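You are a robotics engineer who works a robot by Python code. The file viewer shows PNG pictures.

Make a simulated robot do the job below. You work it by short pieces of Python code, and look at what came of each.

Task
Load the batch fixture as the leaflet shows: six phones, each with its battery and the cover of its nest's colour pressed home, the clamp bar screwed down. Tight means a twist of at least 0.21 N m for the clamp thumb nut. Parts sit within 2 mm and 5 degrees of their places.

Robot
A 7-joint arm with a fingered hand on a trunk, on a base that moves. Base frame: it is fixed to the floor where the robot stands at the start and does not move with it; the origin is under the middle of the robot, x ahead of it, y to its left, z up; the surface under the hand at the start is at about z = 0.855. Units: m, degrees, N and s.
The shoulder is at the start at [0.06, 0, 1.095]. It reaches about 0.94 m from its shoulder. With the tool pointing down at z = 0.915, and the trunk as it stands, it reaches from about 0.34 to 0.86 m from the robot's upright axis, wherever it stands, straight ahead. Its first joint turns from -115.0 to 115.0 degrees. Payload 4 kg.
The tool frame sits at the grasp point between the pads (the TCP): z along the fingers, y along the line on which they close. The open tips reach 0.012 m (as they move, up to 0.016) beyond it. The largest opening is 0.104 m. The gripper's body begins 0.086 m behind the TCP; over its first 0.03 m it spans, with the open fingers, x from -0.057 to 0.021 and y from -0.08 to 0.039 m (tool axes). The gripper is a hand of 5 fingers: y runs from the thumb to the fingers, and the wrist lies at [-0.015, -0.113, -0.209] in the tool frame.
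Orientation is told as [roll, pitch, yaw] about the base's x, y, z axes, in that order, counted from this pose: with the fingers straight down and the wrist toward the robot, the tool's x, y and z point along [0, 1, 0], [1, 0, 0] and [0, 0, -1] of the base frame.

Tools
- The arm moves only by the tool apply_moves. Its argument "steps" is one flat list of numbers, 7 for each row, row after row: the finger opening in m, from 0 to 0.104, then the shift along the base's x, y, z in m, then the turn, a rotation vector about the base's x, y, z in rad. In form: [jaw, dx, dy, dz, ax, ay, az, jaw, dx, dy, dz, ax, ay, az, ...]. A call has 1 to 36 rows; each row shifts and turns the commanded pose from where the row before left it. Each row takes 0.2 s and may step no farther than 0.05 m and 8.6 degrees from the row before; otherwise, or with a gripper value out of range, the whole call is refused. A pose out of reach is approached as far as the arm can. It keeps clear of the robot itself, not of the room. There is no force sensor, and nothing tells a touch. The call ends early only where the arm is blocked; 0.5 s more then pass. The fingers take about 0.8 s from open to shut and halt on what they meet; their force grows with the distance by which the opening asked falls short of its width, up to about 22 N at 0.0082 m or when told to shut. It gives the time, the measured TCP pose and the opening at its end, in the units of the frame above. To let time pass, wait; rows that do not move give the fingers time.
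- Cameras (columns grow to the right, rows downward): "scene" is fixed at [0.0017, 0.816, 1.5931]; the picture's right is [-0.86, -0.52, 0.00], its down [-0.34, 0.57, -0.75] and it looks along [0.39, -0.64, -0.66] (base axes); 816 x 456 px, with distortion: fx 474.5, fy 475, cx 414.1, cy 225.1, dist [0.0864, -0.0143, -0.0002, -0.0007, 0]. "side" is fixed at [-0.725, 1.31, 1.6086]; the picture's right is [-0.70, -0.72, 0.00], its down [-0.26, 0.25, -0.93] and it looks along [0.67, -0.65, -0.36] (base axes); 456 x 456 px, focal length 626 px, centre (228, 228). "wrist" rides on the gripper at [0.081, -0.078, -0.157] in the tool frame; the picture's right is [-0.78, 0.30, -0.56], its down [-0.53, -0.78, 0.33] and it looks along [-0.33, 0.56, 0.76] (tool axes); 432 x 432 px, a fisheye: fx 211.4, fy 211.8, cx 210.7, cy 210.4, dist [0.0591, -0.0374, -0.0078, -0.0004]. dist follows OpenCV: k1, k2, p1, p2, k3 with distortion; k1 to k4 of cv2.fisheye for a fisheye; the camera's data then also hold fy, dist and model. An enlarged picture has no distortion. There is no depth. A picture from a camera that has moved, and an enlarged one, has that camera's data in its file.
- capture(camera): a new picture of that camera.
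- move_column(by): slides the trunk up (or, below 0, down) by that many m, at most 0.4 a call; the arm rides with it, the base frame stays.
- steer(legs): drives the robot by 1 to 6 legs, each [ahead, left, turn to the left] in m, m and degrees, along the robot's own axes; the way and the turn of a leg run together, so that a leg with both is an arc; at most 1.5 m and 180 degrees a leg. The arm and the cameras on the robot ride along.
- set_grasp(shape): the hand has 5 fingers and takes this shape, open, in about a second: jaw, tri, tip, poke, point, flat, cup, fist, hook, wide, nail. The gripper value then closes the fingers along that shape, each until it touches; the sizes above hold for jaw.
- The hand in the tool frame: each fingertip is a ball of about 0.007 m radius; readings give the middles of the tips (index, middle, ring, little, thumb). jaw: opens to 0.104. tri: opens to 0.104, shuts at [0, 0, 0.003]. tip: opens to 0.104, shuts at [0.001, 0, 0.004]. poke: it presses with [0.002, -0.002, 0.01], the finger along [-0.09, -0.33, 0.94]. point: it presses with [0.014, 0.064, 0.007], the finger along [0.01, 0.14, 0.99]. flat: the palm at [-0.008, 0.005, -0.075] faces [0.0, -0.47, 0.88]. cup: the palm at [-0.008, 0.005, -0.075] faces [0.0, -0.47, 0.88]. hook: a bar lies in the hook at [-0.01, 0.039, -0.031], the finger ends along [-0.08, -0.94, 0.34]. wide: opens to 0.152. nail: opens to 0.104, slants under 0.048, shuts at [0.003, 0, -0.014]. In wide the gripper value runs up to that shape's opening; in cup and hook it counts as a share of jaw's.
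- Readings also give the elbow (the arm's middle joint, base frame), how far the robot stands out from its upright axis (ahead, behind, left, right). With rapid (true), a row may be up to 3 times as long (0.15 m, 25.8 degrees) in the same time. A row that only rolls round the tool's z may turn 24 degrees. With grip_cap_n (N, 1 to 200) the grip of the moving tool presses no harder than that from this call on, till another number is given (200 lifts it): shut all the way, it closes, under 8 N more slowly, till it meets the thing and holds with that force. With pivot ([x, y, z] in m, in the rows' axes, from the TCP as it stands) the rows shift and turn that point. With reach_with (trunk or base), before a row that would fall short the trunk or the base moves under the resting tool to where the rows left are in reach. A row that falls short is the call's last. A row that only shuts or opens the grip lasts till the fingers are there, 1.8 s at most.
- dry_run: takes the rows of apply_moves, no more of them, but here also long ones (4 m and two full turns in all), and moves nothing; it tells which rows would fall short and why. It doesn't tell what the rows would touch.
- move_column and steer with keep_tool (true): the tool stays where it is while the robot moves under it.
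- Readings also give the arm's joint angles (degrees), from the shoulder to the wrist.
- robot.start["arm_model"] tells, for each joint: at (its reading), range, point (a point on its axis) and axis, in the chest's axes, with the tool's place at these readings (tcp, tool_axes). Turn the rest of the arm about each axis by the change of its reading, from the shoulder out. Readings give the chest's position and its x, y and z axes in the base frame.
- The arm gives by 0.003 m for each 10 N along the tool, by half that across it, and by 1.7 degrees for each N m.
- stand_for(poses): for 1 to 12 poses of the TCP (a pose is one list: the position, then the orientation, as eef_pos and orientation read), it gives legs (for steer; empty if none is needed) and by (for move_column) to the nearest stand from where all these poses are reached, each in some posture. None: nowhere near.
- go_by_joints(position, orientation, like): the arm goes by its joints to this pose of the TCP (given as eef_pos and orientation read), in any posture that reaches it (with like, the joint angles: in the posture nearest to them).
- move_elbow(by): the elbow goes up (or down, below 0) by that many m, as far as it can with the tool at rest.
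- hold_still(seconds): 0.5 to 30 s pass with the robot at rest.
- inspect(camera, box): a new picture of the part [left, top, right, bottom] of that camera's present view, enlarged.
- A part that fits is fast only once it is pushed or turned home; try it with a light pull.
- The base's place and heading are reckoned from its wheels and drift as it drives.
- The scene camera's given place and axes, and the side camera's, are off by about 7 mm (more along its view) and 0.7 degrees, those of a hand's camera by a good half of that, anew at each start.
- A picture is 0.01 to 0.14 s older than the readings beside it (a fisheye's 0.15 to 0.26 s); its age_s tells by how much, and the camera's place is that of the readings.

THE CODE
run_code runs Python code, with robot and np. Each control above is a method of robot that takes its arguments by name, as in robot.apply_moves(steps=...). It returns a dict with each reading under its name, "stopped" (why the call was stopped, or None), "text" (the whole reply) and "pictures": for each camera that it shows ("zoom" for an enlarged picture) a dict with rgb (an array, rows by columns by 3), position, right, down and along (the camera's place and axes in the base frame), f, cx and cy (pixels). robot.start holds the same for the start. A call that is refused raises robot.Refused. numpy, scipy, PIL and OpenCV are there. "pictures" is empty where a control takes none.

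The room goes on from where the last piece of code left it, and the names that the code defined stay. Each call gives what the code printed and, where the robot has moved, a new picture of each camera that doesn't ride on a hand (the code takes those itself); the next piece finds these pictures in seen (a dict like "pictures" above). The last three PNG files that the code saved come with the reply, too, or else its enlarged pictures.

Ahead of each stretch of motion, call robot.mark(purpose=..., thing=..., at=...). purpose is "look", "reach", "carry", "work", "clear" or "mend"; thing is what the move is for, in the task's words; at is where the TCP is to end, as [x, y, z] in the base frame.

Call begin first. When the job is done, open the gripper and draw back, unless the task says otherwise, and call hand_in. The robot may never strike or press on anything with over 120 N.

Request:
begin()

```text
The code runs in /workdir/runs/start0.
t: 0.0
eef_pos: [0.4592, -0.1906, 1.1486]
orientation: [-0.1, 0.0, 0.1]
gripper_width: 0.1034
shape: jaw
fingertips: [[0.0058, 0.0575, 0.003], [-0.0104, 0.0598, 0.0036], [-0.0279, 0.0584, 0.0002], [-0.0439, 0.0576, -0.0198], [-0.0005, -0.0589, 0.0022]]
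joint angles: [20.3, 2.1, -16.0, 102.3, 29.2, 48.2, -50.5]
elbow: [0.072, -0.0049, 1.4471]
trunk travel left (down, up): [-0.675, 0.315]
robot x, y, heading: [-0.0018, -0.0027, -0.0]
stands out: [0.535, 0.276, 0.276, 0.276]
chest position: [0.0002, 0.0, 1.0948]
chest axes: [[1.0, 0.0, -0.0007], [0.0, 1.0, -0.0002], [0.0007, 0.0002, 1.0]]
at 0 s; pictures: scene, side
```

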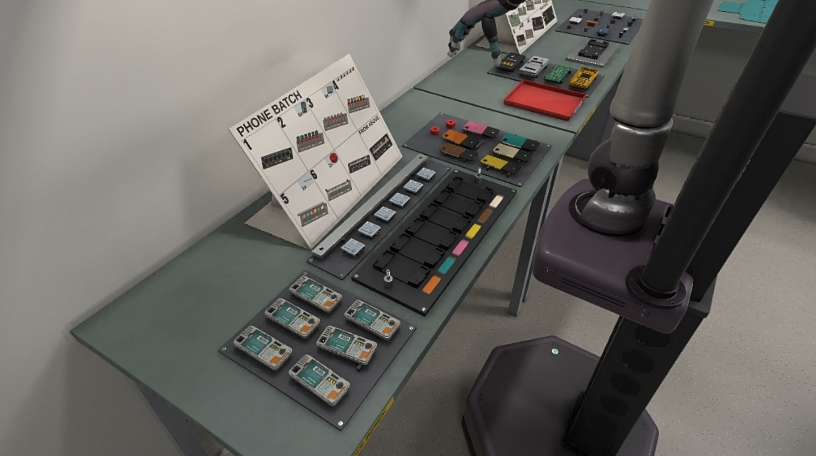

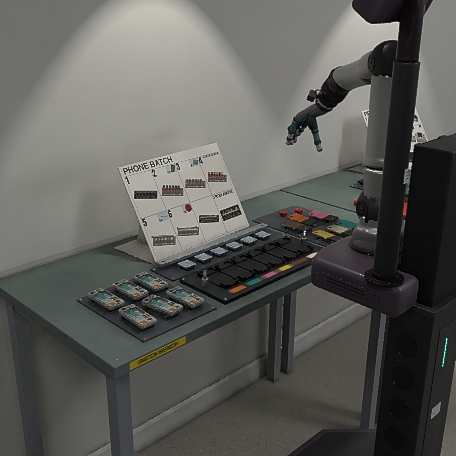

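```python
from PIL import Image
import cv2, json
print(robot.start.keys())
print(robot.start["arm_model"])
def save(p,name): Image.fromarray(p['rgb']).save(name)
r=robot.inspect(camera="scene", box=[220,45,420,255])
z=r['pictures']['zoom']; print(z['rgb'].shape,{k:v for k,v in z.items() if k!='rgb'})
save(z,'a.png')
r=robot.inspect(camera="side", box=[110,135,260,275]); save(r['pictures']['zoom'],'b.png')
r=robot.capture(camera="wrist"); save(r['pictures']['wrist'],'c.png')
print({k:v for k,v in r['pictures']['wrist'].items() if k!='rgb'})
```

```text
dict_keys(['stopped', 'text', 't', 'eef_pos', 'orientation', 'gripper_width', 'shape', 'fingertips', 'joint angles', 'elbow', 'trunk travel left (down, up)', 'robot x, y, heading', 'stands out', 'chest position', 'chest axes', 'pictures', 'arm_model'])
{'at': [20.33, 2.08, -15.98, 102.27, 29.23, 48.23, -50.52], 'range': [[-112.0, 112.0], [-18.0, 155.0], [-147.0, 147.0], [2.0, 152.0], [-164.0, 164.0], [-115.0, 115.0], [-172.0, 172.0]], 'point': [[0.0593, -0.0002, -0.0998], [0.0592, -0.0002, 0.0002], [0.0627, -0.0015, 0.1051], [0.0709, -0.0047, 0.3499], [0.1582, -0.0691, 0.3224], [0.3438, -0.2062, 0.2638], [0.386, -0.2062, 0.2079]], 'axis': [[0.0007, 0.0002, -1.0], [0.3474, 0.9377, 0.0004], [0.0334, -0.0128, 0.9994], [0.592, 0.8059, -0.0094], [0.7798, -0.5757, -0.2461], [0.6161, 0.6357, 0.465], [0.6024, 0.0, -0.7982]], 'slides': [False, False, False, False, False, False, False], 'tcp': [0.4574, -0.1911, 0.0547], 'tool_axes': [[0.0, 1.0, 0.0001], [1.0, 0.0, 0.0008], [0.0008, 0.0001, -1.0]]}
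(453, 816, 3) {'position': array([0.0017, 0.816 , 1.5931]), 'right': array([-0.8551, -0.5184,  0.    ]), 'down': array([-0.3445,  0.5682, -0.7473]), 'along': array([ 0.3874, -0.639 , -0.6645]), 'f': 1034.9, 'cx': 610.1, 'cy': 387.5, 'age_s': 0.116}
{'position': array([ 0.3803, -0.108 ,  1.3045]), 'right': array([ 0.2964, -0.7765,  0.5561]), 'down': array([-0.7773, -0.5344, -0.3319]), 'along': array([ 0.5549, -0.3338, -0.762 ]), 'f': 211.4, 'cx': 210.7, 'cy': 210.4, 'fy': 211.8, 'dist': array([ 0.0591, -0.0374, -0.0078, -0.0004]), 'model': 'fisheye', 'age_s': 0.198}
at 0 s; pictures: a.png, b.png, c.png
```

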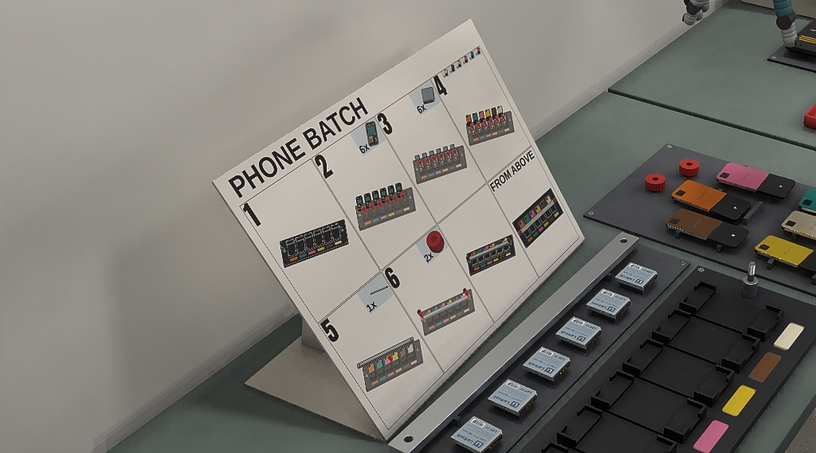

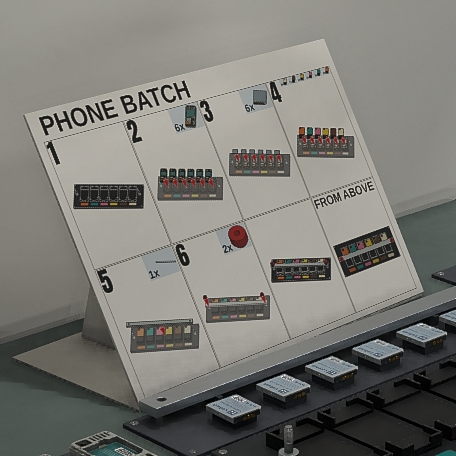

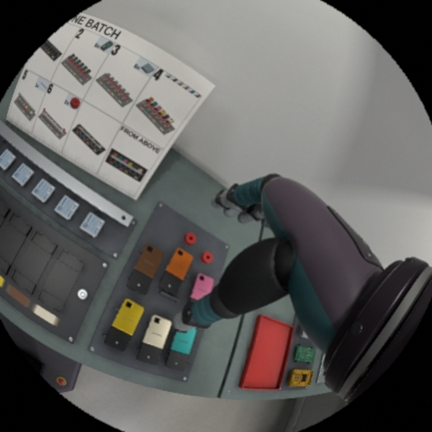

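```python
def zoom(cam,box,name=None):
    r=robot.inspect(camera=cam, box=[int(b) for b in box]); z=r['pictures']['zoom']
    if name: save(z,name)
    return z
zs=[]
def mont(ims,cols,name):
    h=max(i.shape[0] for i in ims); w=max(i.shape[1] for i in ims)
    rows=(len(ims)+cols-1)//cols
    M=np.zeros((rows*h,cols*w,3),np.uint8)
    for k,i in enumerate(ims):
        M[(k//cols)*h:(k//cols)*h+i.shape[0],(k%cols)*w:(k%cols)*w+i.shape[1]]=i
    Image.fromarray(M).save(name)
ims=[zoom("side",b)['rgb'] for b in ([125,170,175,220],[150,160,200,210],[175,155,225,205],[195,145,245,195],[140,215,190,265],[165,205,215,255],[190,200,240,250],[205,190,255,240])]
mont(ims[:4],2,'a.png'); mont(ims[4:],2,'b.png')
zoom("wrist",[0,20,220,220],'c.png')
```

```text
at 0 s; pictures: a.png, b.png, c.png
```

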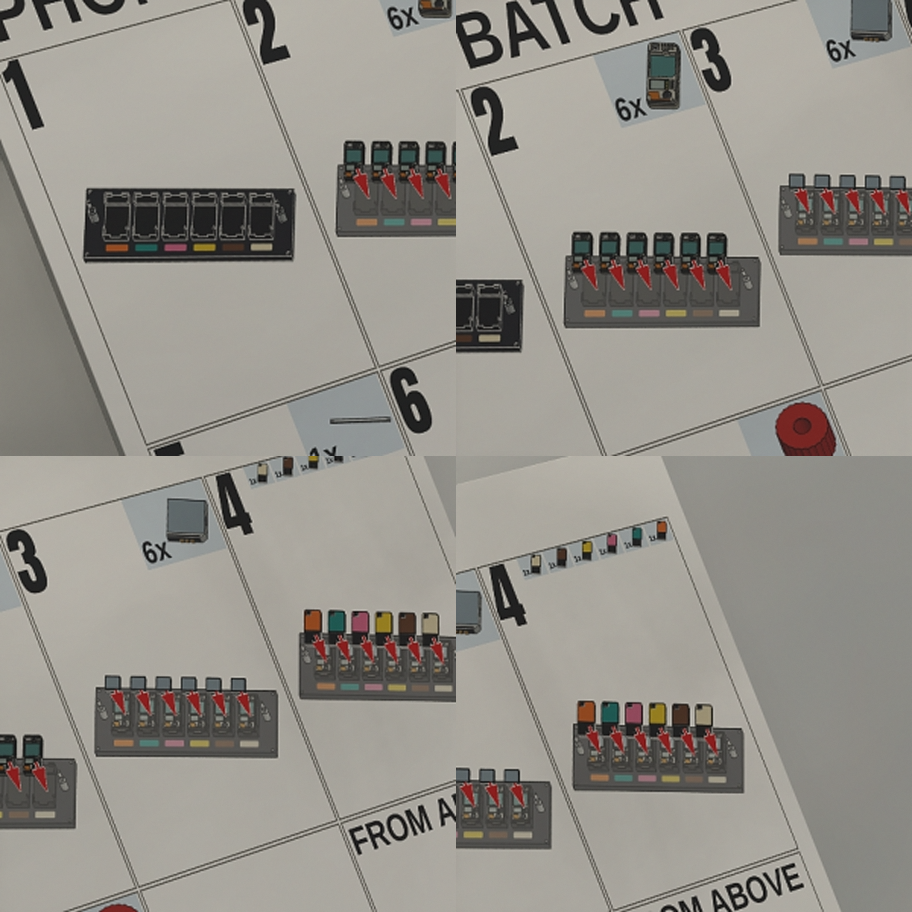

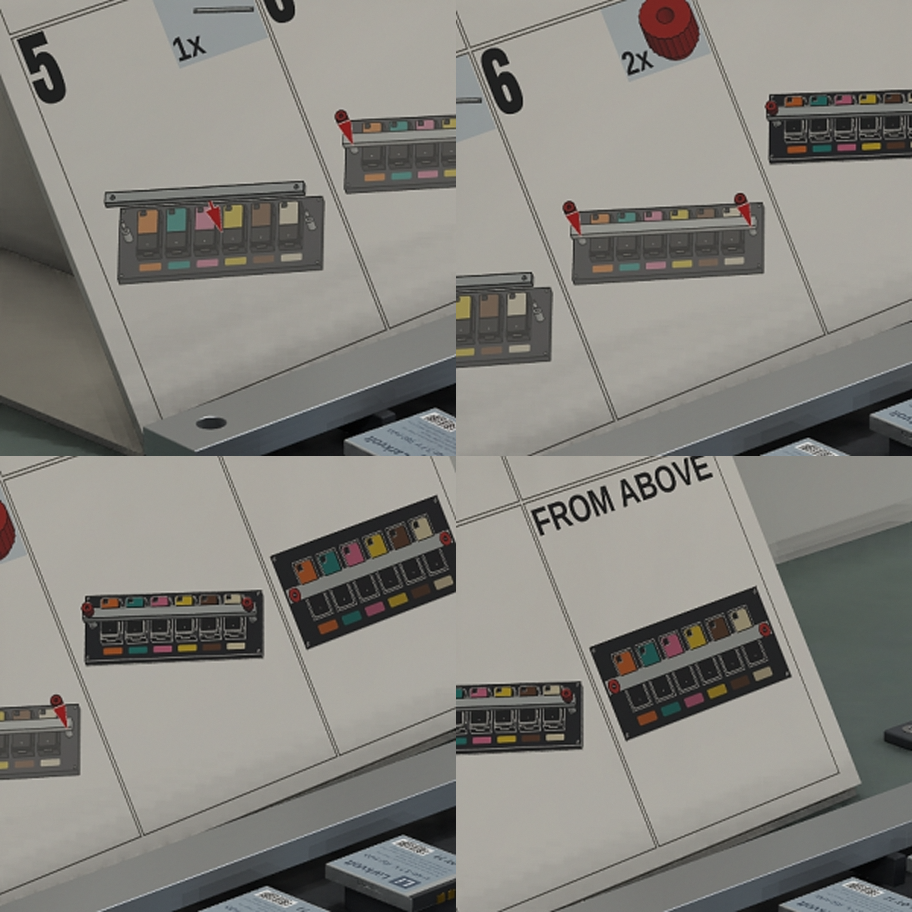

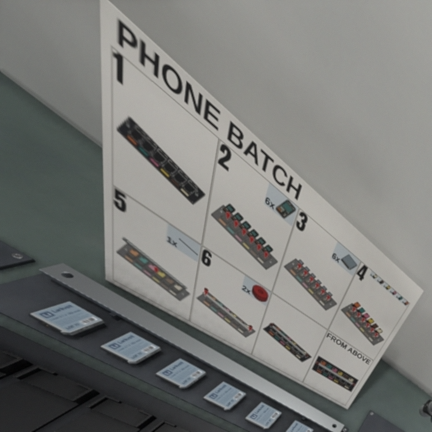

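```python
zA=zoom("scene",[210,260,430,440],'a.png')
zB=zoom("scene",[330,150,530,320],'b.png')
zC=zoom("scene",[400,100,560,190],'c.png')
for z in (zA,zB,zC): print({k:v for k,v in z.items() if k!='rgb'}, z['rgb'].shape)
```

```text
{'position': array([0.0017, 0.816 , 1.5931]), 'right': array([-0.8551, -0.5184,  0.    ]), 'down': array([-0.3445,  0.5682, -0.7473]), 'along': array([ 0.3874, -0.639 , -0.6645]), 'f': 1214.0, 'cx': 644.5, 'cy': -87.9, 'age_s': 0.116} (453, 816, 3)
{'position': array([0.0017, 0.816 , 1.5931]), 'right': array([-0.8551, -0.5184,  0.    ]), 'down': array([-0.3445,  0.5682, -0.7473]), 'along': array([ 0.3874, -0.639 , -0.6645]), 'f': 1268.4, 'cx': 365.7, 'cy': 200.1, 'age_s': 0.116} (453, 816, 3)
{'position': array([0.0017, 0.816 , 1.5931]), 'right': array([-0.8551, -0.5184,  0.    ]), 'down': array([-0.3445,  0.5682, -0.7473]), 'along': array([ 0.3874, -0.639 , -0.6645]), 'f': 2400.7, 'cx': 77.4, 'cy': 628.2, 'age_s': 0.116} (453, 816, 3)
at 0 s; pictures: a.png, b.png, c.png
```

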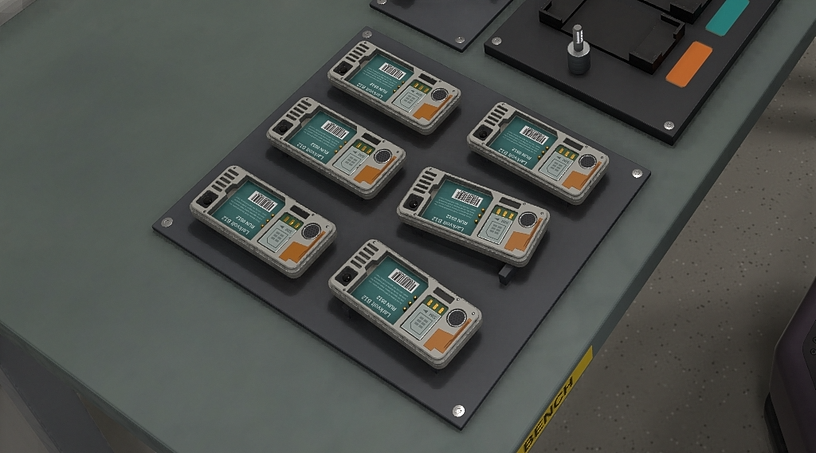

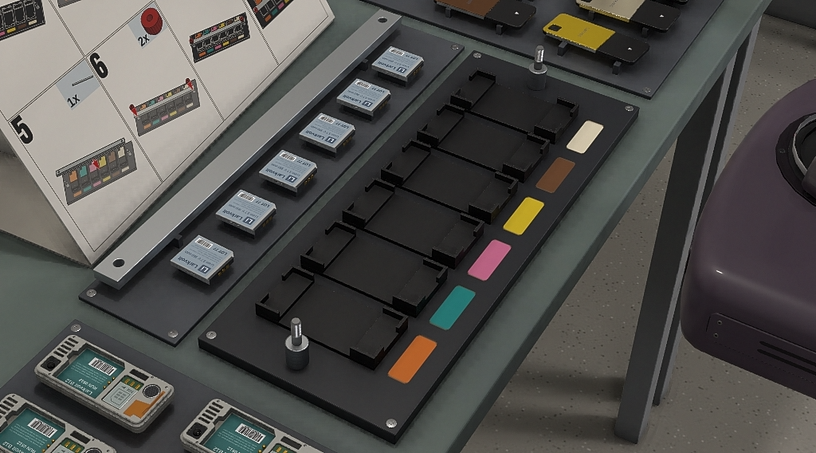

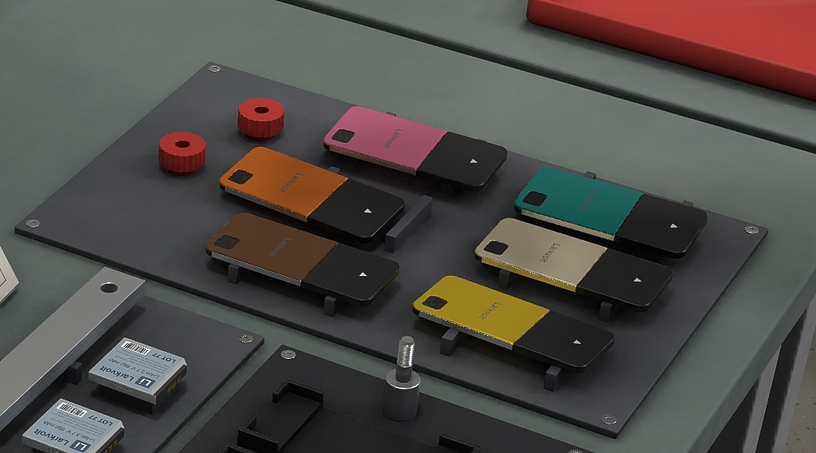

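```python
import pickle,time
def mosaic(cam,box,F,tile):
    # big pinhole picture made of 6x tiles
    tiles=[]
    tw,th=tile
    x=box[0]
    xs=np.arange(box[0],box[2]-1,int(tw*0.85)); ys=np.arange(box[1],box[3]-1,int(th*0.85))
    W,H=(816,456) if cam=="scene" else (456,456)
    for y in ys:
        for x in xs:
            x0=min(x,W-tw); y0=min(y,H-th)
            tiles.append(zoom(cam,[x0,y0,x0+tw,y0+th]))
    ext=[]
    for t in tiles:
        h,w=t['rgb'].shape[:2]
        ext.append([(0-t['cx'])/t['f'],(0-t['cy'])/t['f'],(w-1-t['cx'])/t['f'],(h-1-t['cy'])/t['f']])
    ext=np.array(ext); u0,v0=ext[:,0].min(),ext[:,1].min(); u1,v1=ext[:,2].max(),ext[:,3].max()
    cx,cy=round(-u0*F),round(-v0*F); w,h=int((u1-u0)*F),int((v1-v0)*F)
    acc=np.zeros((h,w,3),np.float32); wt=np.zeros((h,w),np.float32)
    for t in tiles:
        s=F/t['f']; M=np.array([[s,0,cx-s*t['cx']],[0,s,cy-s*t['cy']]])
        hh,ww=t['rgb'].shape[:2]
        wy=np.minimum(np.arange(hh),np.arange(hh)[::-1]).clip(0,30); wx=np.minimum(np.arange(ww),np.arange(ww)[::-1]).clip(0,30)
        wm=(wy[:,None]*wx[None,:]).astype(np.float32)
        a=cv2.warpAffine(t['rgb'].astype(np.float32),M,(w,h),flags=cv2.INTER_CUBIC,borderMode=cv2.BORDER_REPLICATE); b=cv2.warpAffine(wm,M,(w,h))
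        acc+=a*b[...,None]; wt+=b
    out=dict(tiles[0]); out.update(rgb=(acc/np.maximum(wt,1e-6)[...,None]).clip(0,255).astype(np.uint8),f=F,cx=cx,cy=cy)
    return out
t0=time.time()
S0=mosaic("scene",[210,40,600,440],2850,(136,76))
print(S0['rgb'].shape,time.time()-t0)
D0=mosaic("side",[70,140,360,345],3756,(76,76))
print(D0['rgb'].shape,time.time()-t0)
pickle.dump((S0,D0),open('m0.pkl','wb'))
save(S0,'S0.png'); save(D0,'D0.png')
print(robot.capture(camera="wrist")['t'])
```

```text
(2460, 2854, 3) 67.65946459770203
(1605, 1989, 3) 87.19473052024841
Traceback (most recent call last):
  File "code4", line 37, in <module>
    print(robot.capture(camera="wrist")['t'])
          ~~~~~~~~~~~~~~~~~~~~~~~~~~~~~^^^^^
KeyError: 't'
at 0 s; pictures: D0.png
```

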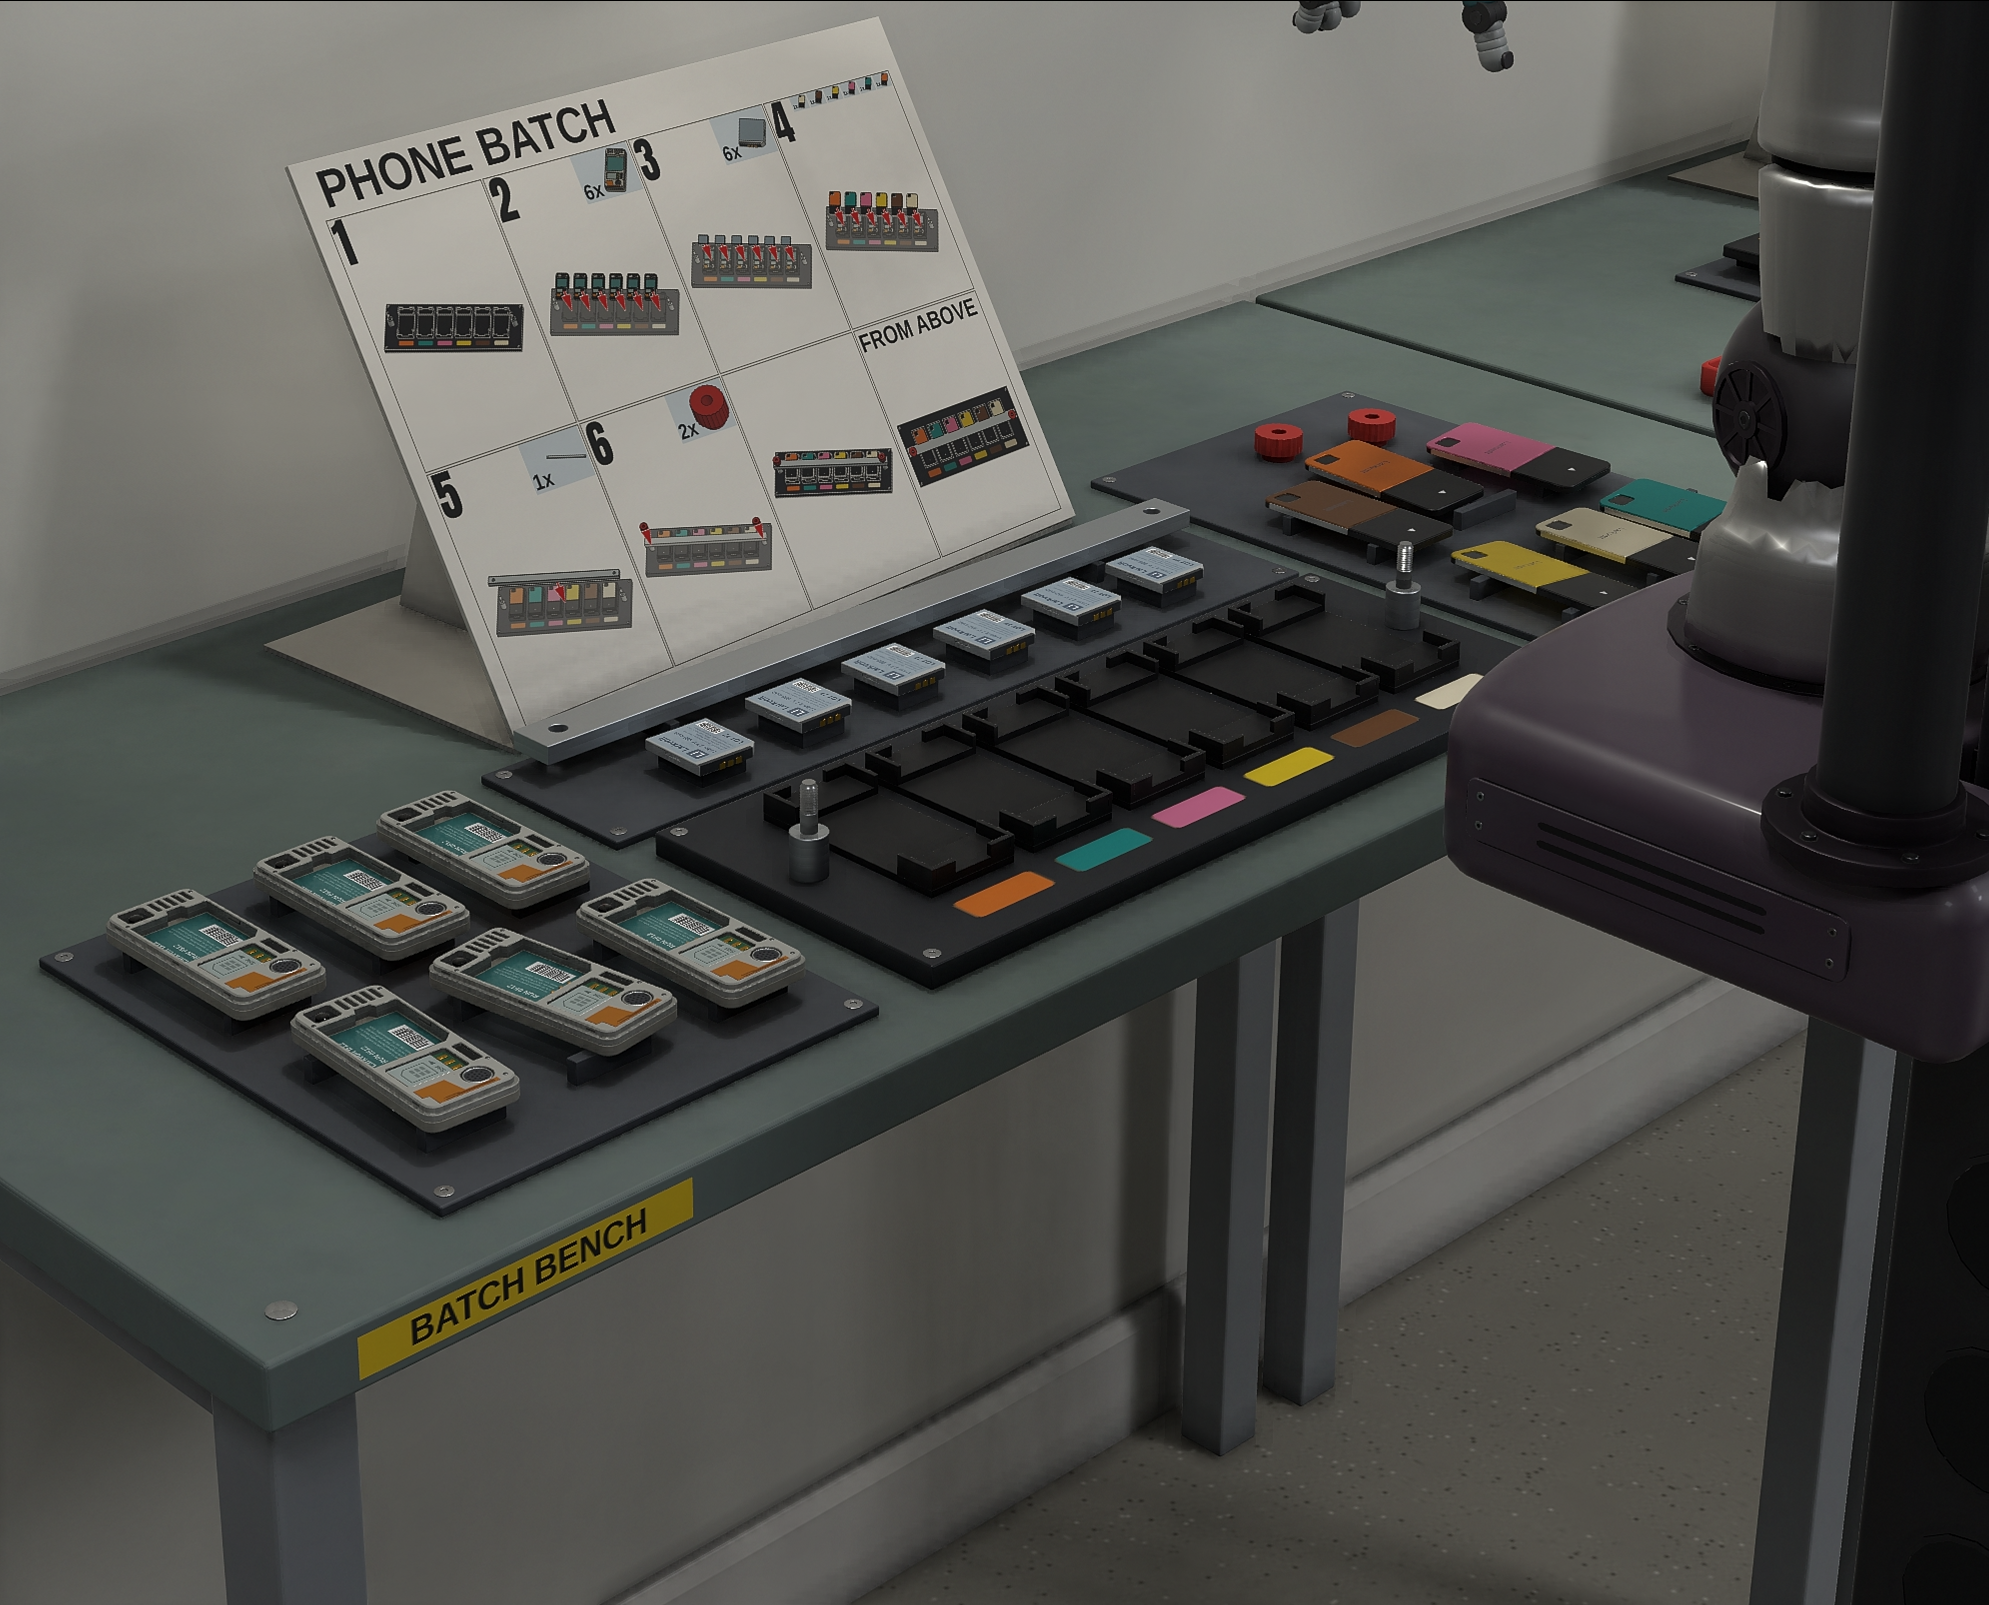

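View /workdir/runs/start0/S0.png

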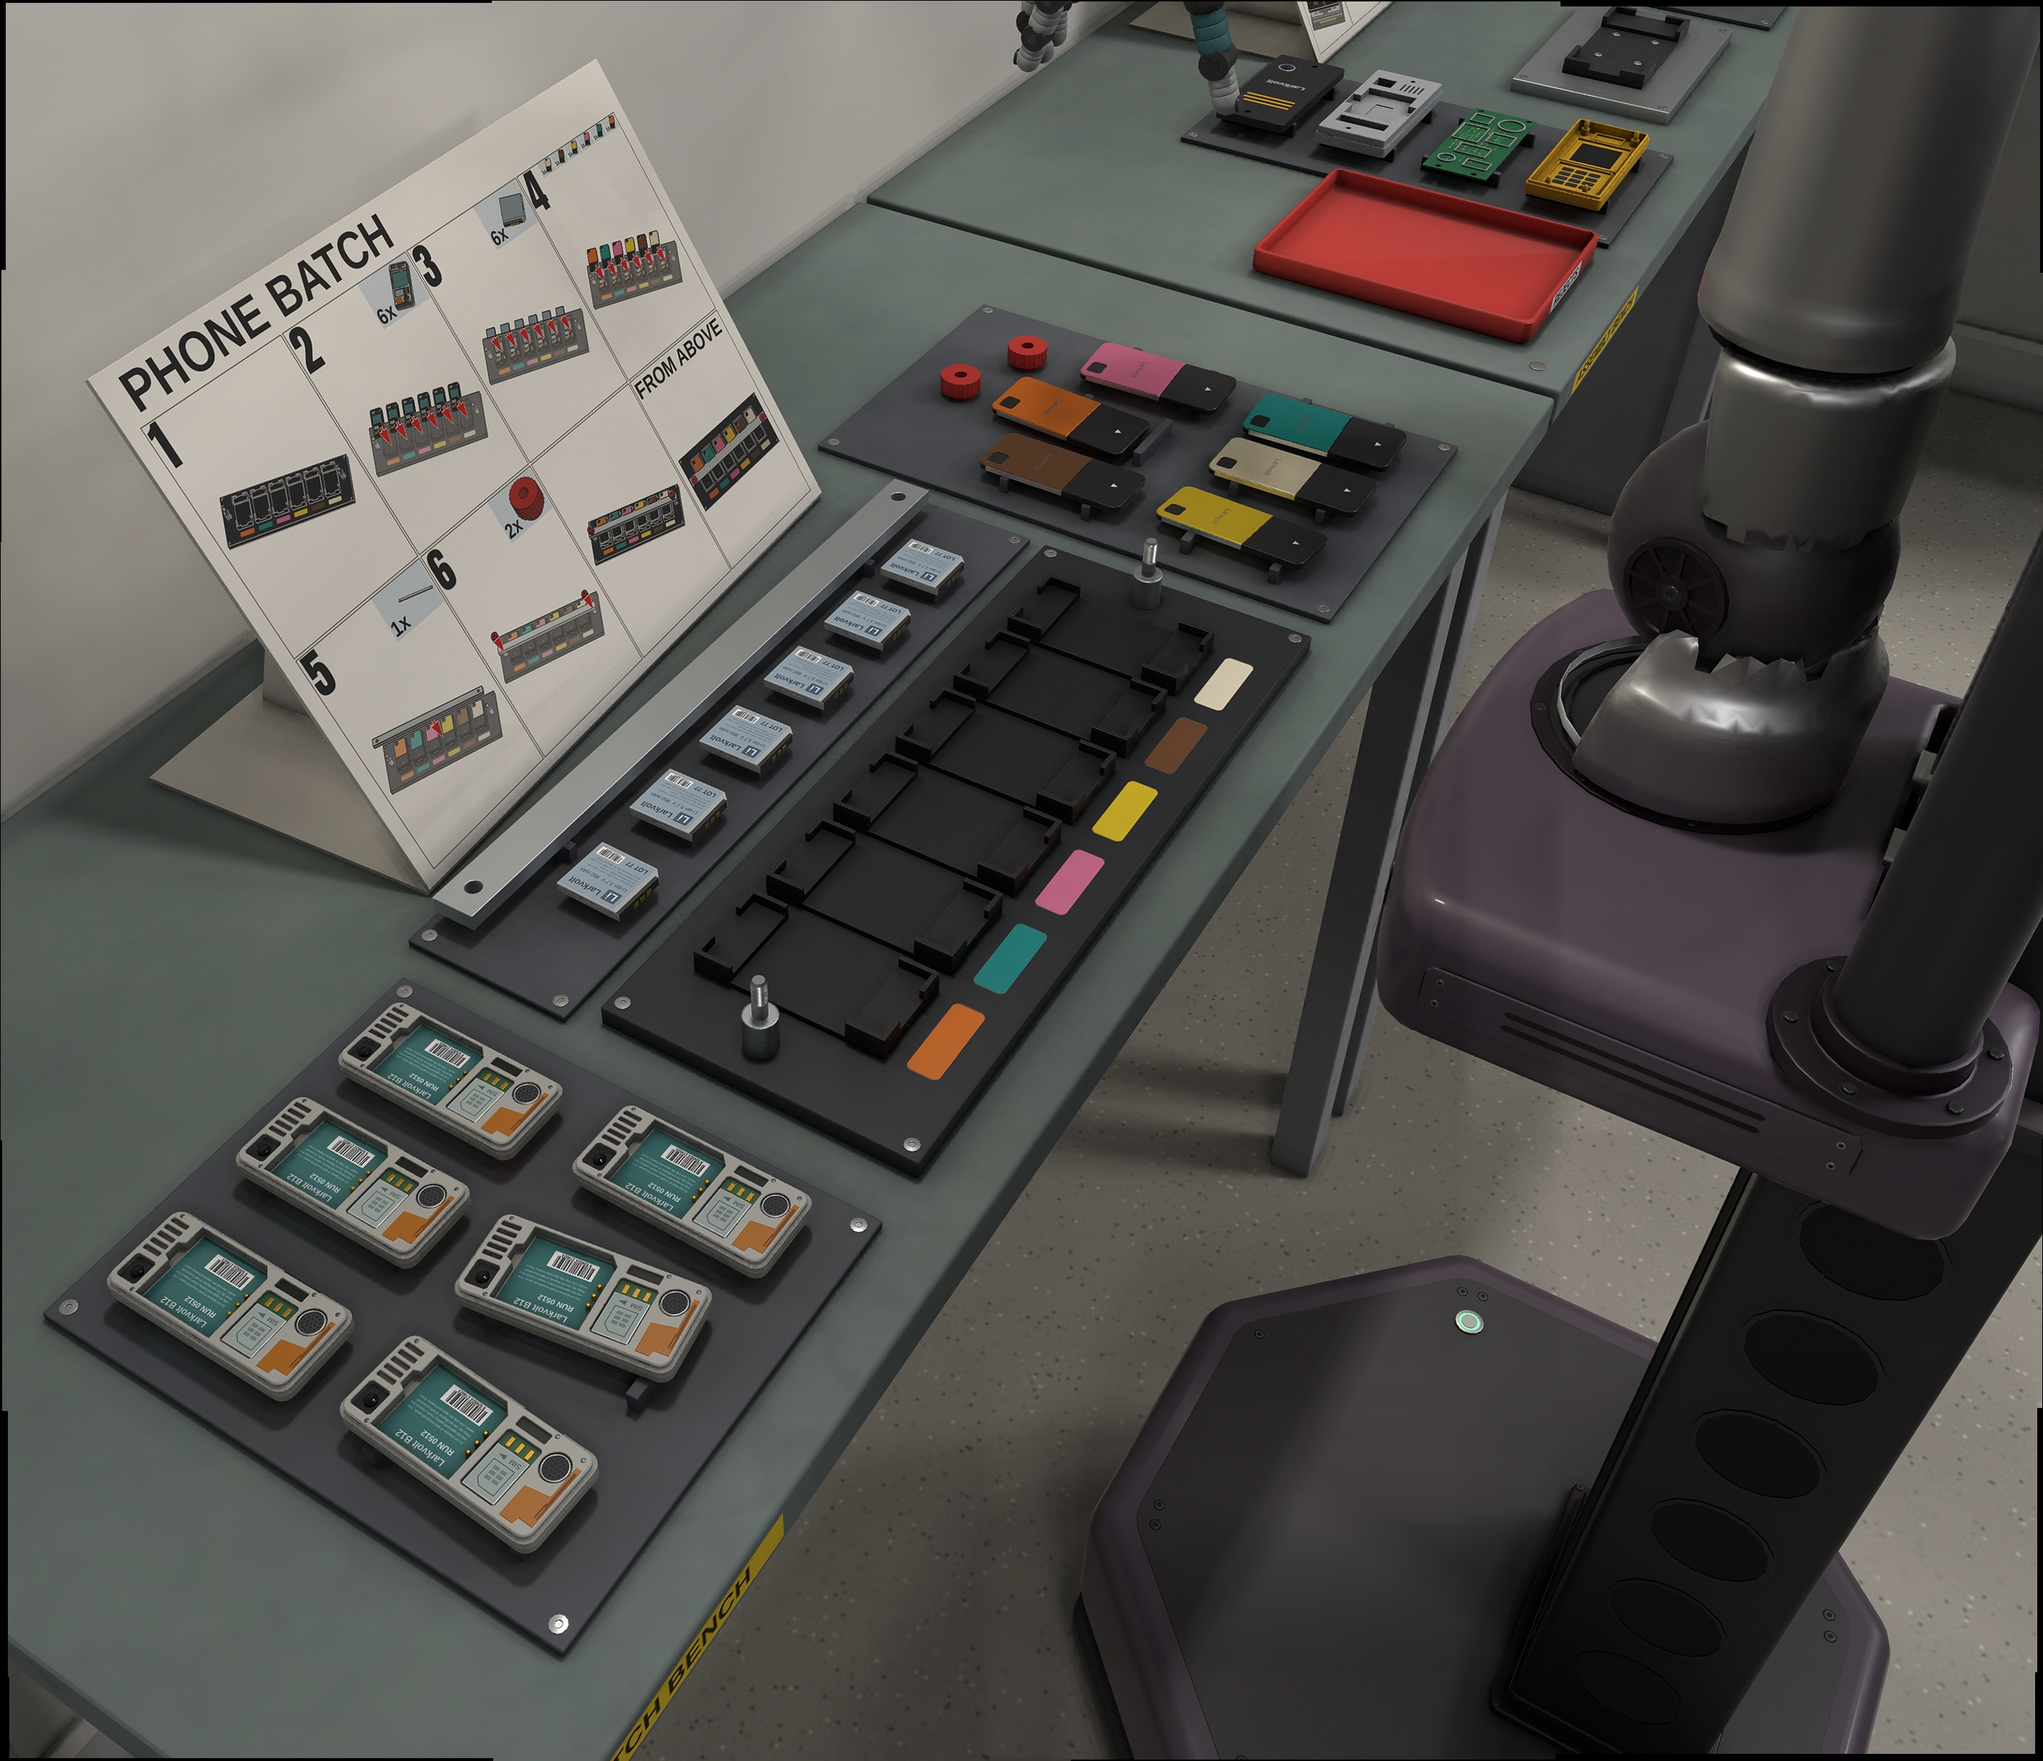

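```python
from scipy.spatial.transform import Rotation as Rot
from scipy.optimize import least_squares
def Rcam(c):
    R=np.array([c['right'],c['down'],c['along']],float)
    U,_,Vt=np.linalg.svd(R); return U@Vt   # world->cam
def proj(c,P):
    P=np.asarray(P,float); q=(P-c['position'])@Rcam(c).T
    if c.get('model')=='fisheye':
        r=np.hypot(q[...,0],q[...,1]); th=np.arctan2(r,q[...,2]); k=c['dist']
        td=th*(1+k[0]*th**2+k[1]*th**4+k[2]*th**6+k[3]*th**8); s=td/np.maximum(r,1e-12)
        return np.stack([c['f']*q[...,0]*s+c['cx'],c['fy']*q[...,1]*s+c['cy']],-1)
    x=q[...,0]/q[...,2]; y=q[...,1]/q[...,2]
    if 'dist' in c:
        k1,k2,p1,p2,k3=c['dist']; r2=x*x+y*y; d=1+k1*r2+k2*r2**2+k3*r2**3
        x,y=x*d+2*p1*x*y+p2*(r2+2*x*x),y*d+p1*(r2+2*y*y)+2*p2*x*y
    return np.stack([c['f']*x+c['cx'],c.get('fy',c['f'])*y+c['cy']],-1)
def ray(c,uv):
    uv=np.asarray(uv,float)
    d=np.stack([(uv[...,0]-c['cx'])/c['f'],(uv[...,1]-c['cy'])/c['f'],np.ones(uv.shape[:-1])],-1)@Rcam(c)
    return d/np.linalg.norm(d,axis=-1,keepdims=True)
def onz(c,uv,z):
    d=ray(c,uv); t=(z-c['position'][2])/d[...,2]; return c['position']+d*t[...,None]
def tri(obs):
    A=np.zeros((3,3)); b=np.zeros(3)
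    for c,uv in obs:
        d=ray(c,uv); M=np.eye(3)-np.outer(d,d); A+=M; b+=M@c['position']
    P=np.linalg.solve(A,b); return P,[np.round(proj(c,P)-uv,1) for c,uv in obs]
k=2854/2072
sS={'P1':(410,1005),'P2':(870,1242),'P3':(566,1646),'P4':(69,1325),'B1':(435,948),'B2':(569,1014),'B3':(1029,547),'F1':(631,1017),'F2':(924,1160),'F3':(1313,647),'F4':(1065,561),'C1':(846,448),'C2':(1001,314),'C3':(1464,453),'C4':(1342,617)}
sS={n:np.array(v)*k for n,v in sS.items()}
sD={'P2':(853,1003),'P3':(444,1191),'P4':(63,957),'B1':(503,774),'B2':(618,831),'B3':(1281,570),'F1':(678,831),'F2':(932,953),'F4':(1312,578),'C1':(1109,479),'C2':(1349,394)}
def blob(c,uv,R=18,dark=False):
    g=c['rgb'].astype(np.float32).mean(2); u,v=int(round(uv[0])),int(round(uv[1]))
    p=g[v-R:v+R+1,u-R:u+R+1]; 
    if dark: p=255-p
    bg=np.median(p); fg=np.percentile(p,90 )
    m=(p>bg+0.45*(fg-bg)).astype(np.uint8)
    m=cv2.morphologyEx(m,cv2.MORPH_CLOSE,np.ones((3,3),np.uint8))
    cs,_=cv2.findContours(m,cv2.RETR_EXTERNAL,cv2.CHAIN_APPROX_NONE)
    cs=sorted(cs,key=lambda q:np.linalg.norm(q.reshape(-1,2).mean(0)-R)-0.05*len(q))
    h=cv2.convexHull(cs[0]); M=cv2.moments(h)
    return np.array([M['m10']/M['m00']+u-R,M['m01']/M['m00']+v-R])
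def crop(c,uv,R=20,s=4,marks=None):
    M=np.array([[s,0,s*R-s*uv[0]],[0,s,s*R-s*uv[1]]],float)
    im=cv2.warpAffine(c['rgb'],M,(int(2*R*s),int(2*R*s)),flags=cv2.INTER_CUBIC)
    for m in ([uv] if marks is None else marks):
        p=M@np.array([m[0],m[1],1]); cv2.drawMarker(im,(int(round(p[0])),int(round(p[1]))),(255,0,0),cv2.MARKER_CROSS,9,1)
    return im
sS={n:blob(S0,v,20) for n,v in sS.items()}; sD={n:blob(D0,v,16) for n,v in sD.items()}
mont([crop(S0,v) for v in sS.values()]+[crop(D0,v) for v in sD.values()],7,'a.png')
for n in sD: 
    P,e=tri([(S0,sS[n]),(D0,sD[n])]); print(n,P.round(4),e)
for b in ([70,250,142,322],[180,150,252,222]):
    z=zoom("wrist",b); print({k:v for k,v in z.items() if k!='rgb'},z['rgb'].shape)
save(z,'b.png')
```

```text
P2 [0.2877 0.3703 0.8621] [array([-25.8,  15.9]), array([21., -8.])]
P3 [0.2929 0.5765 0.8556] [array([-33.7,  16.4]), array([25. , -4.1])]
P4 [0.5568 0.5765 0.8572] [array([-43.7,  12.8]), array([30. ,  0.3])]
B1 [0.5579 0.3393 0.8693] [array([-33.1,  15.1]), array([26.2, -6.1])]
B2 [0.4788 0.3342 0.8631] [array([-26.9,  13.8]), array([21.7, -6.2])]
B3 [ 0.4615 -0.0948  0.8784] [array([-17.4,  17.3]), array([ 15.7, -12.6])]
F1 [0.4469 0.328  0.8725] [array([-30.2,  16.7]), array([24.5, -8. ])]
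F2 [0.2866 0.3264 0.8704] [array([-24.5,  16. ]), array([20.1, -8.8])]
F4 [ 0.4289 -0.0797  0.8905] [array([-15.7,  15.6]), array([ 14. , -11.3])]
C1 [ 0.602  -0.1123  0.892 ] [array([-17.8,  16.9]), array([ 16.1, -12. ])]
C2 [ 0.6028 -0.317   0.8927] [array([-14.4,  17.5]), array([ 13.5, -13.3])]
{'position': array([ 0.3803, -0.108 ,  1.3045]), 'right': array([ 0.2964, -0.7765,  0.5561]), 'down': array([-0.7773, -0.5344, -0.3319]), 'along': array([ 0.5549, -0.3338, -0.762 ]), 'f': 827.4, 'cx': 711.6, 'cy': -146.4, 'age_s': 0.198} (432, 432, 3)
{'position': array([ 0.3803, -0.108 ,  1.3045]), 'right': array([ 0.2964, -0.7765,  0.5561]), 'down': array([-0.7773, -0.5344, -0.3319]), 'along': array([ 0.5549, -0.3338, -0.762 ]), 'f': 1228.9, 'cx': 183.2, 'cy': 363.0, 'age_s': 0.198} (432, 432, 3)
at 0 s; pictures: a.png, b.png
```

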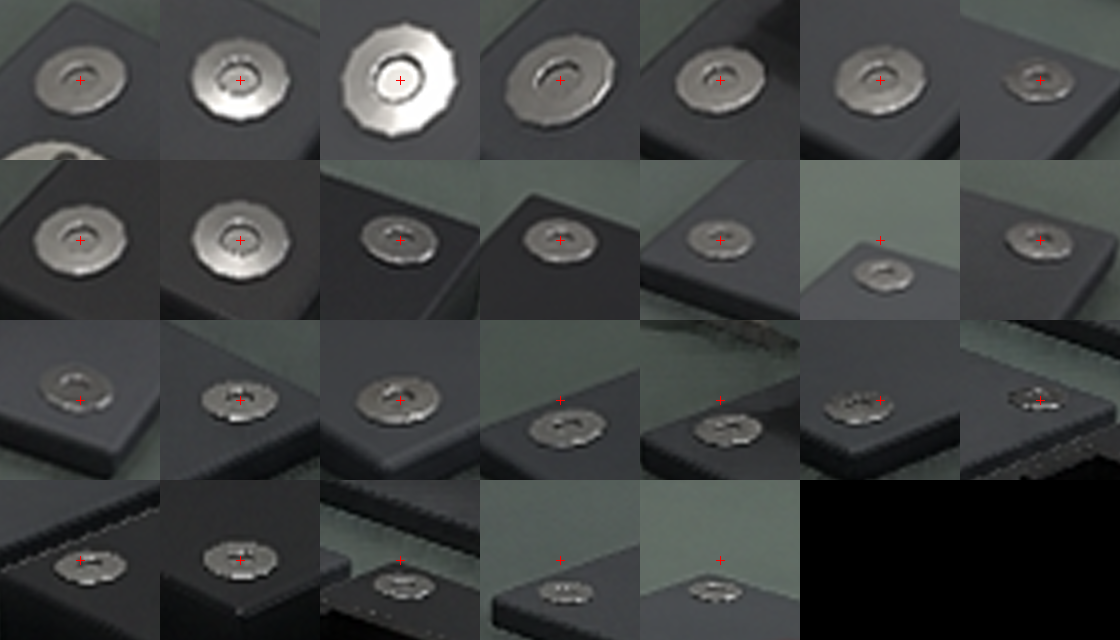

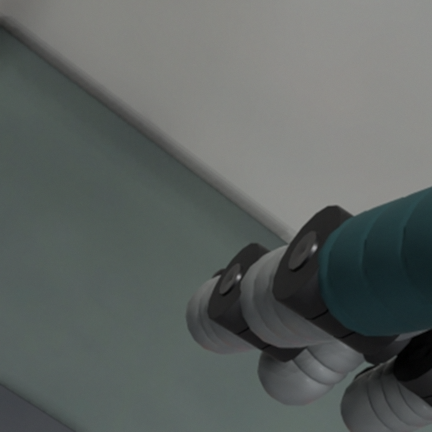

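```python
sS['C2']+=(1,8.5); sS['C4']+=(-0.75,-3)
for n,d in {'P4':(2,6.75),'B1':(2,7.25),'B2':(-5.25,1.75),'B3':(-1,-.5),'F1':(2.5,1.5),'F4':(1,6.25),'C1':(1.5,8),'C2':(-1,7.5)}.items(): sD[n]=sD[n]+d
mont([crop(S0,v) for v in sS.values()]+[crop(D0,v) for v in sD.values()],7,'a.png')
W0=robot.capture(camera="wrist")['pictures']['wrist']
CS=robot.start['pictures']['scene']; CD=robot.start['pictures']['side']
print({k:v for k,v in CS.items() if k!='rgb'})
def zat(cam,c,P,half=36,name=None):
    u,v=proj(c,P); W,H=c['rgb'].shape[1],c['rgb'].shape[0]
    hw=half*816/456 if cam=='scene' else half
    x0=int(np.clip(u-hw,0,W-2*hw)); y0=int(np.clip(v-half,0,H-2*half))
    return zoom(cam,[x0,y0,x0+2*hw,y0+2*half],name)
wz={}
ims=[]
for n in ['B3','F3','F4','C1','C2','C3','C4']:
    P=onz(S0,sS[n],0.86); print(n,P.round(3),proj(W0,P).round(0))
    wz[n]=zat('wrist',W0,P,30); im=wz[n]['rgb'].copy(); u,v=proj(wz[n],P); cv2.circle(im,(int(u),int(v)),3,(255,0,0),-1); ims.append(im)
mont(ims,4,'b.png')
```

```text
{'position': array([0.0017, 0.816 , 1.5931]), 'right': array([-0.8551, -0.5184,  0.    ]), 'down': array([-0.3445,  0.5682, -0.7473]), 'along': array([ 0.3874, -0.639 , -0.6645]), 'f': 474.5, 'cx': 414.1, 'cy': 225.1, 'fy': 475.0, 'dist': array([ 0.0864, -0.0143, -0.0002, -0.0007,  0.    ]), 'model': 'radial', 'age_s': 0.116}
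B3 [ 0.473 -0.134  0.86 ] [113. 254.]
F3 [ 0.284 -0.13   0.86 ] [ 71. 337.]
F4 [ 0.447 -0.133  0.86 ] [106. 265.]
C1 [ 0.63  -0.172  0.86 ] [159. 205.]
C2 [ 0.629 -0.382  0.86 ] [225. 248.]
C3 [ 0.279 -0.377  0.86 ] [180. 378.]
C4 [ 0.281 -0.167  0.86 ] [ 88. 347.]
at 0 s; pictures: a.png, b.png
```

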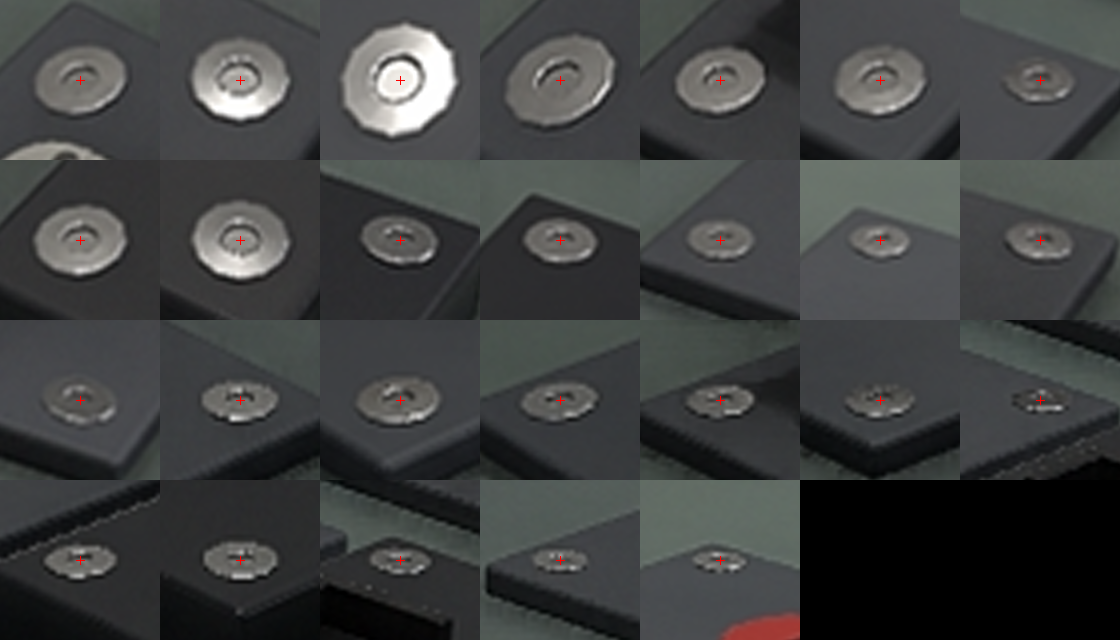

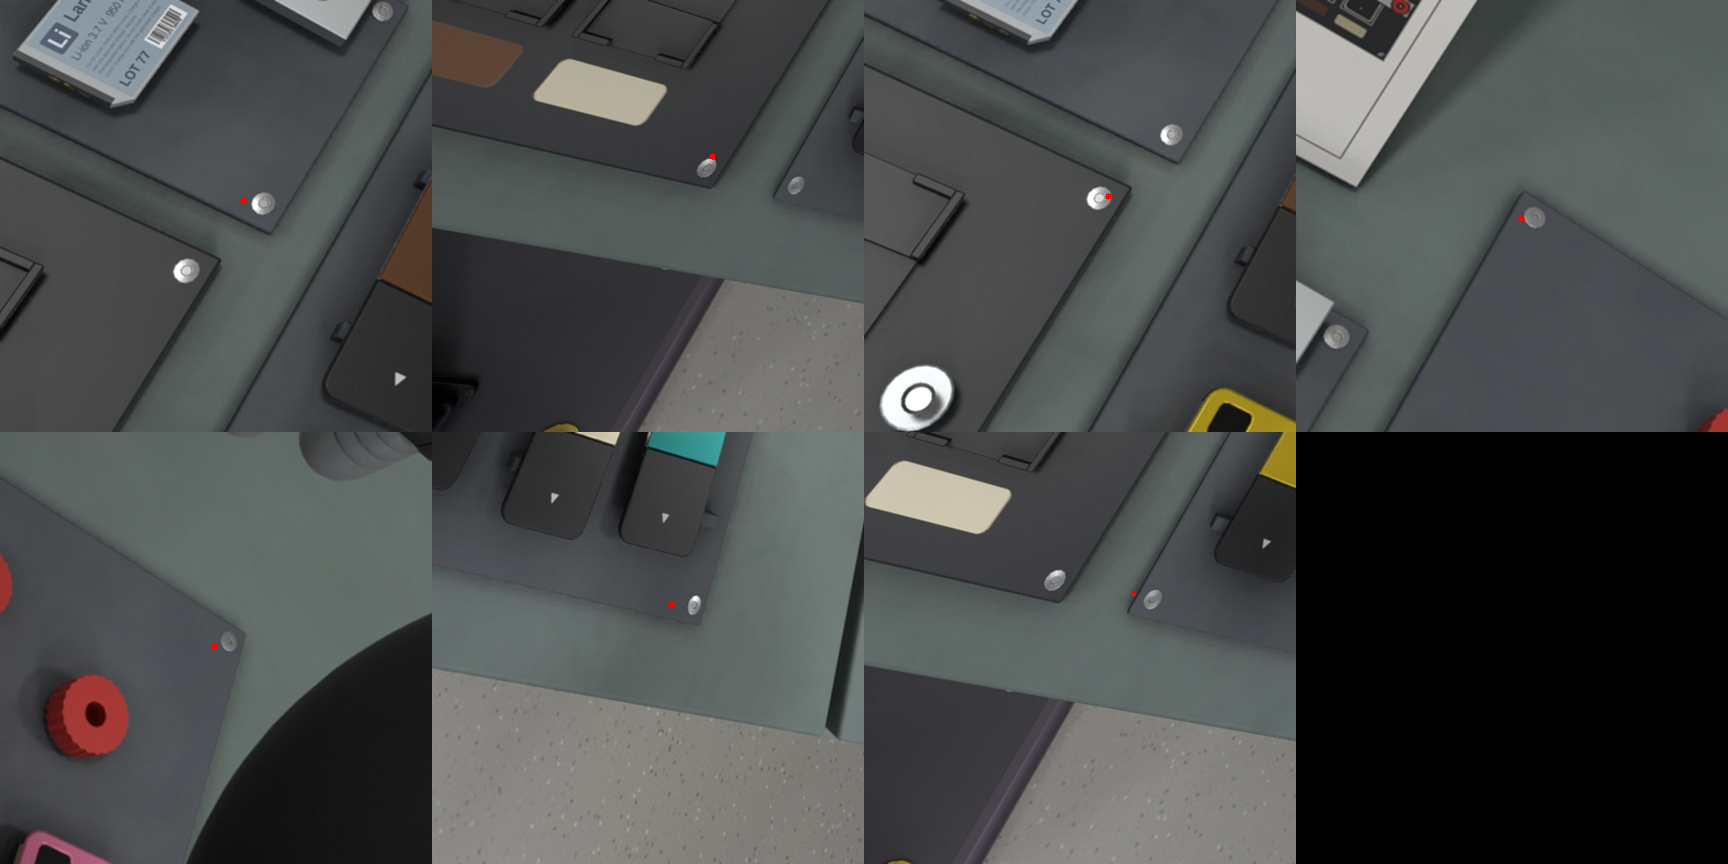

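```python
R0=np.array([[0,1,0],[1,0,0],[0,0,-1]],float).T  # tool axes in base at zero orientation
def Rtool(o): return Rot.from_euler('xyz',o,degrees=True).as_matrix()@R0
def tips(r): return np.array(r['eef_pos'])+np.array(r['fingertips'])@Rtool(r['orientation']).T
st=robot.start
T=tips(st); print(T.round(4), st['eef_pos'],st['orientation'])
print(np.array(st['eef_pos'])+Rtool(st['orientation'])@[0.081,-0.078,-0.157], W0['position'])
def drawtips(z,T,r=0.007):
    im=z['rgb'].copy()
    for P in T:
        u,v=proj(z,P); d=(P-z['position'])@z['along']
        cv2.circle(im,(int(u*16),int(v*16)),int(r*z['f']/d*16),(255,0,0),1,cv2.LINE_AA,4)
    return im
hS=zat('scene',CS,T.mean(0)+[0,0,0.02],38); hD=zat('side',CD,T.mean(0)+[0,0,0.03],38)
mont([drawtips(hS,T),drawtips(hD,T)],2,'a.png')
h1=zat('wrist',W0,T[0],36); h2=zat('wrist',W0,T[4],36)
mont([drawtips(h1,T),drawtips(h2,T)],2,'b.png')
```

```text
[[ 0.5167 -0.1847  1.1456]
 [ 0.519  -0.2009  1.145 ]
 [ 0.5176 -0.2184  1.1484]
 [ 0.5169 -0.2344  1.1685]
 [ 0.4003 -0.1912  1.1464]] [0.4592, -0.1906, 1.1486] [-0.1, 0.0, 0.1]
[ 0.38105827 -0.10946237  1.30545839] [ 0.3803 -0.108   1.3045]
at 0 s; pictures: a.png, b.png
```

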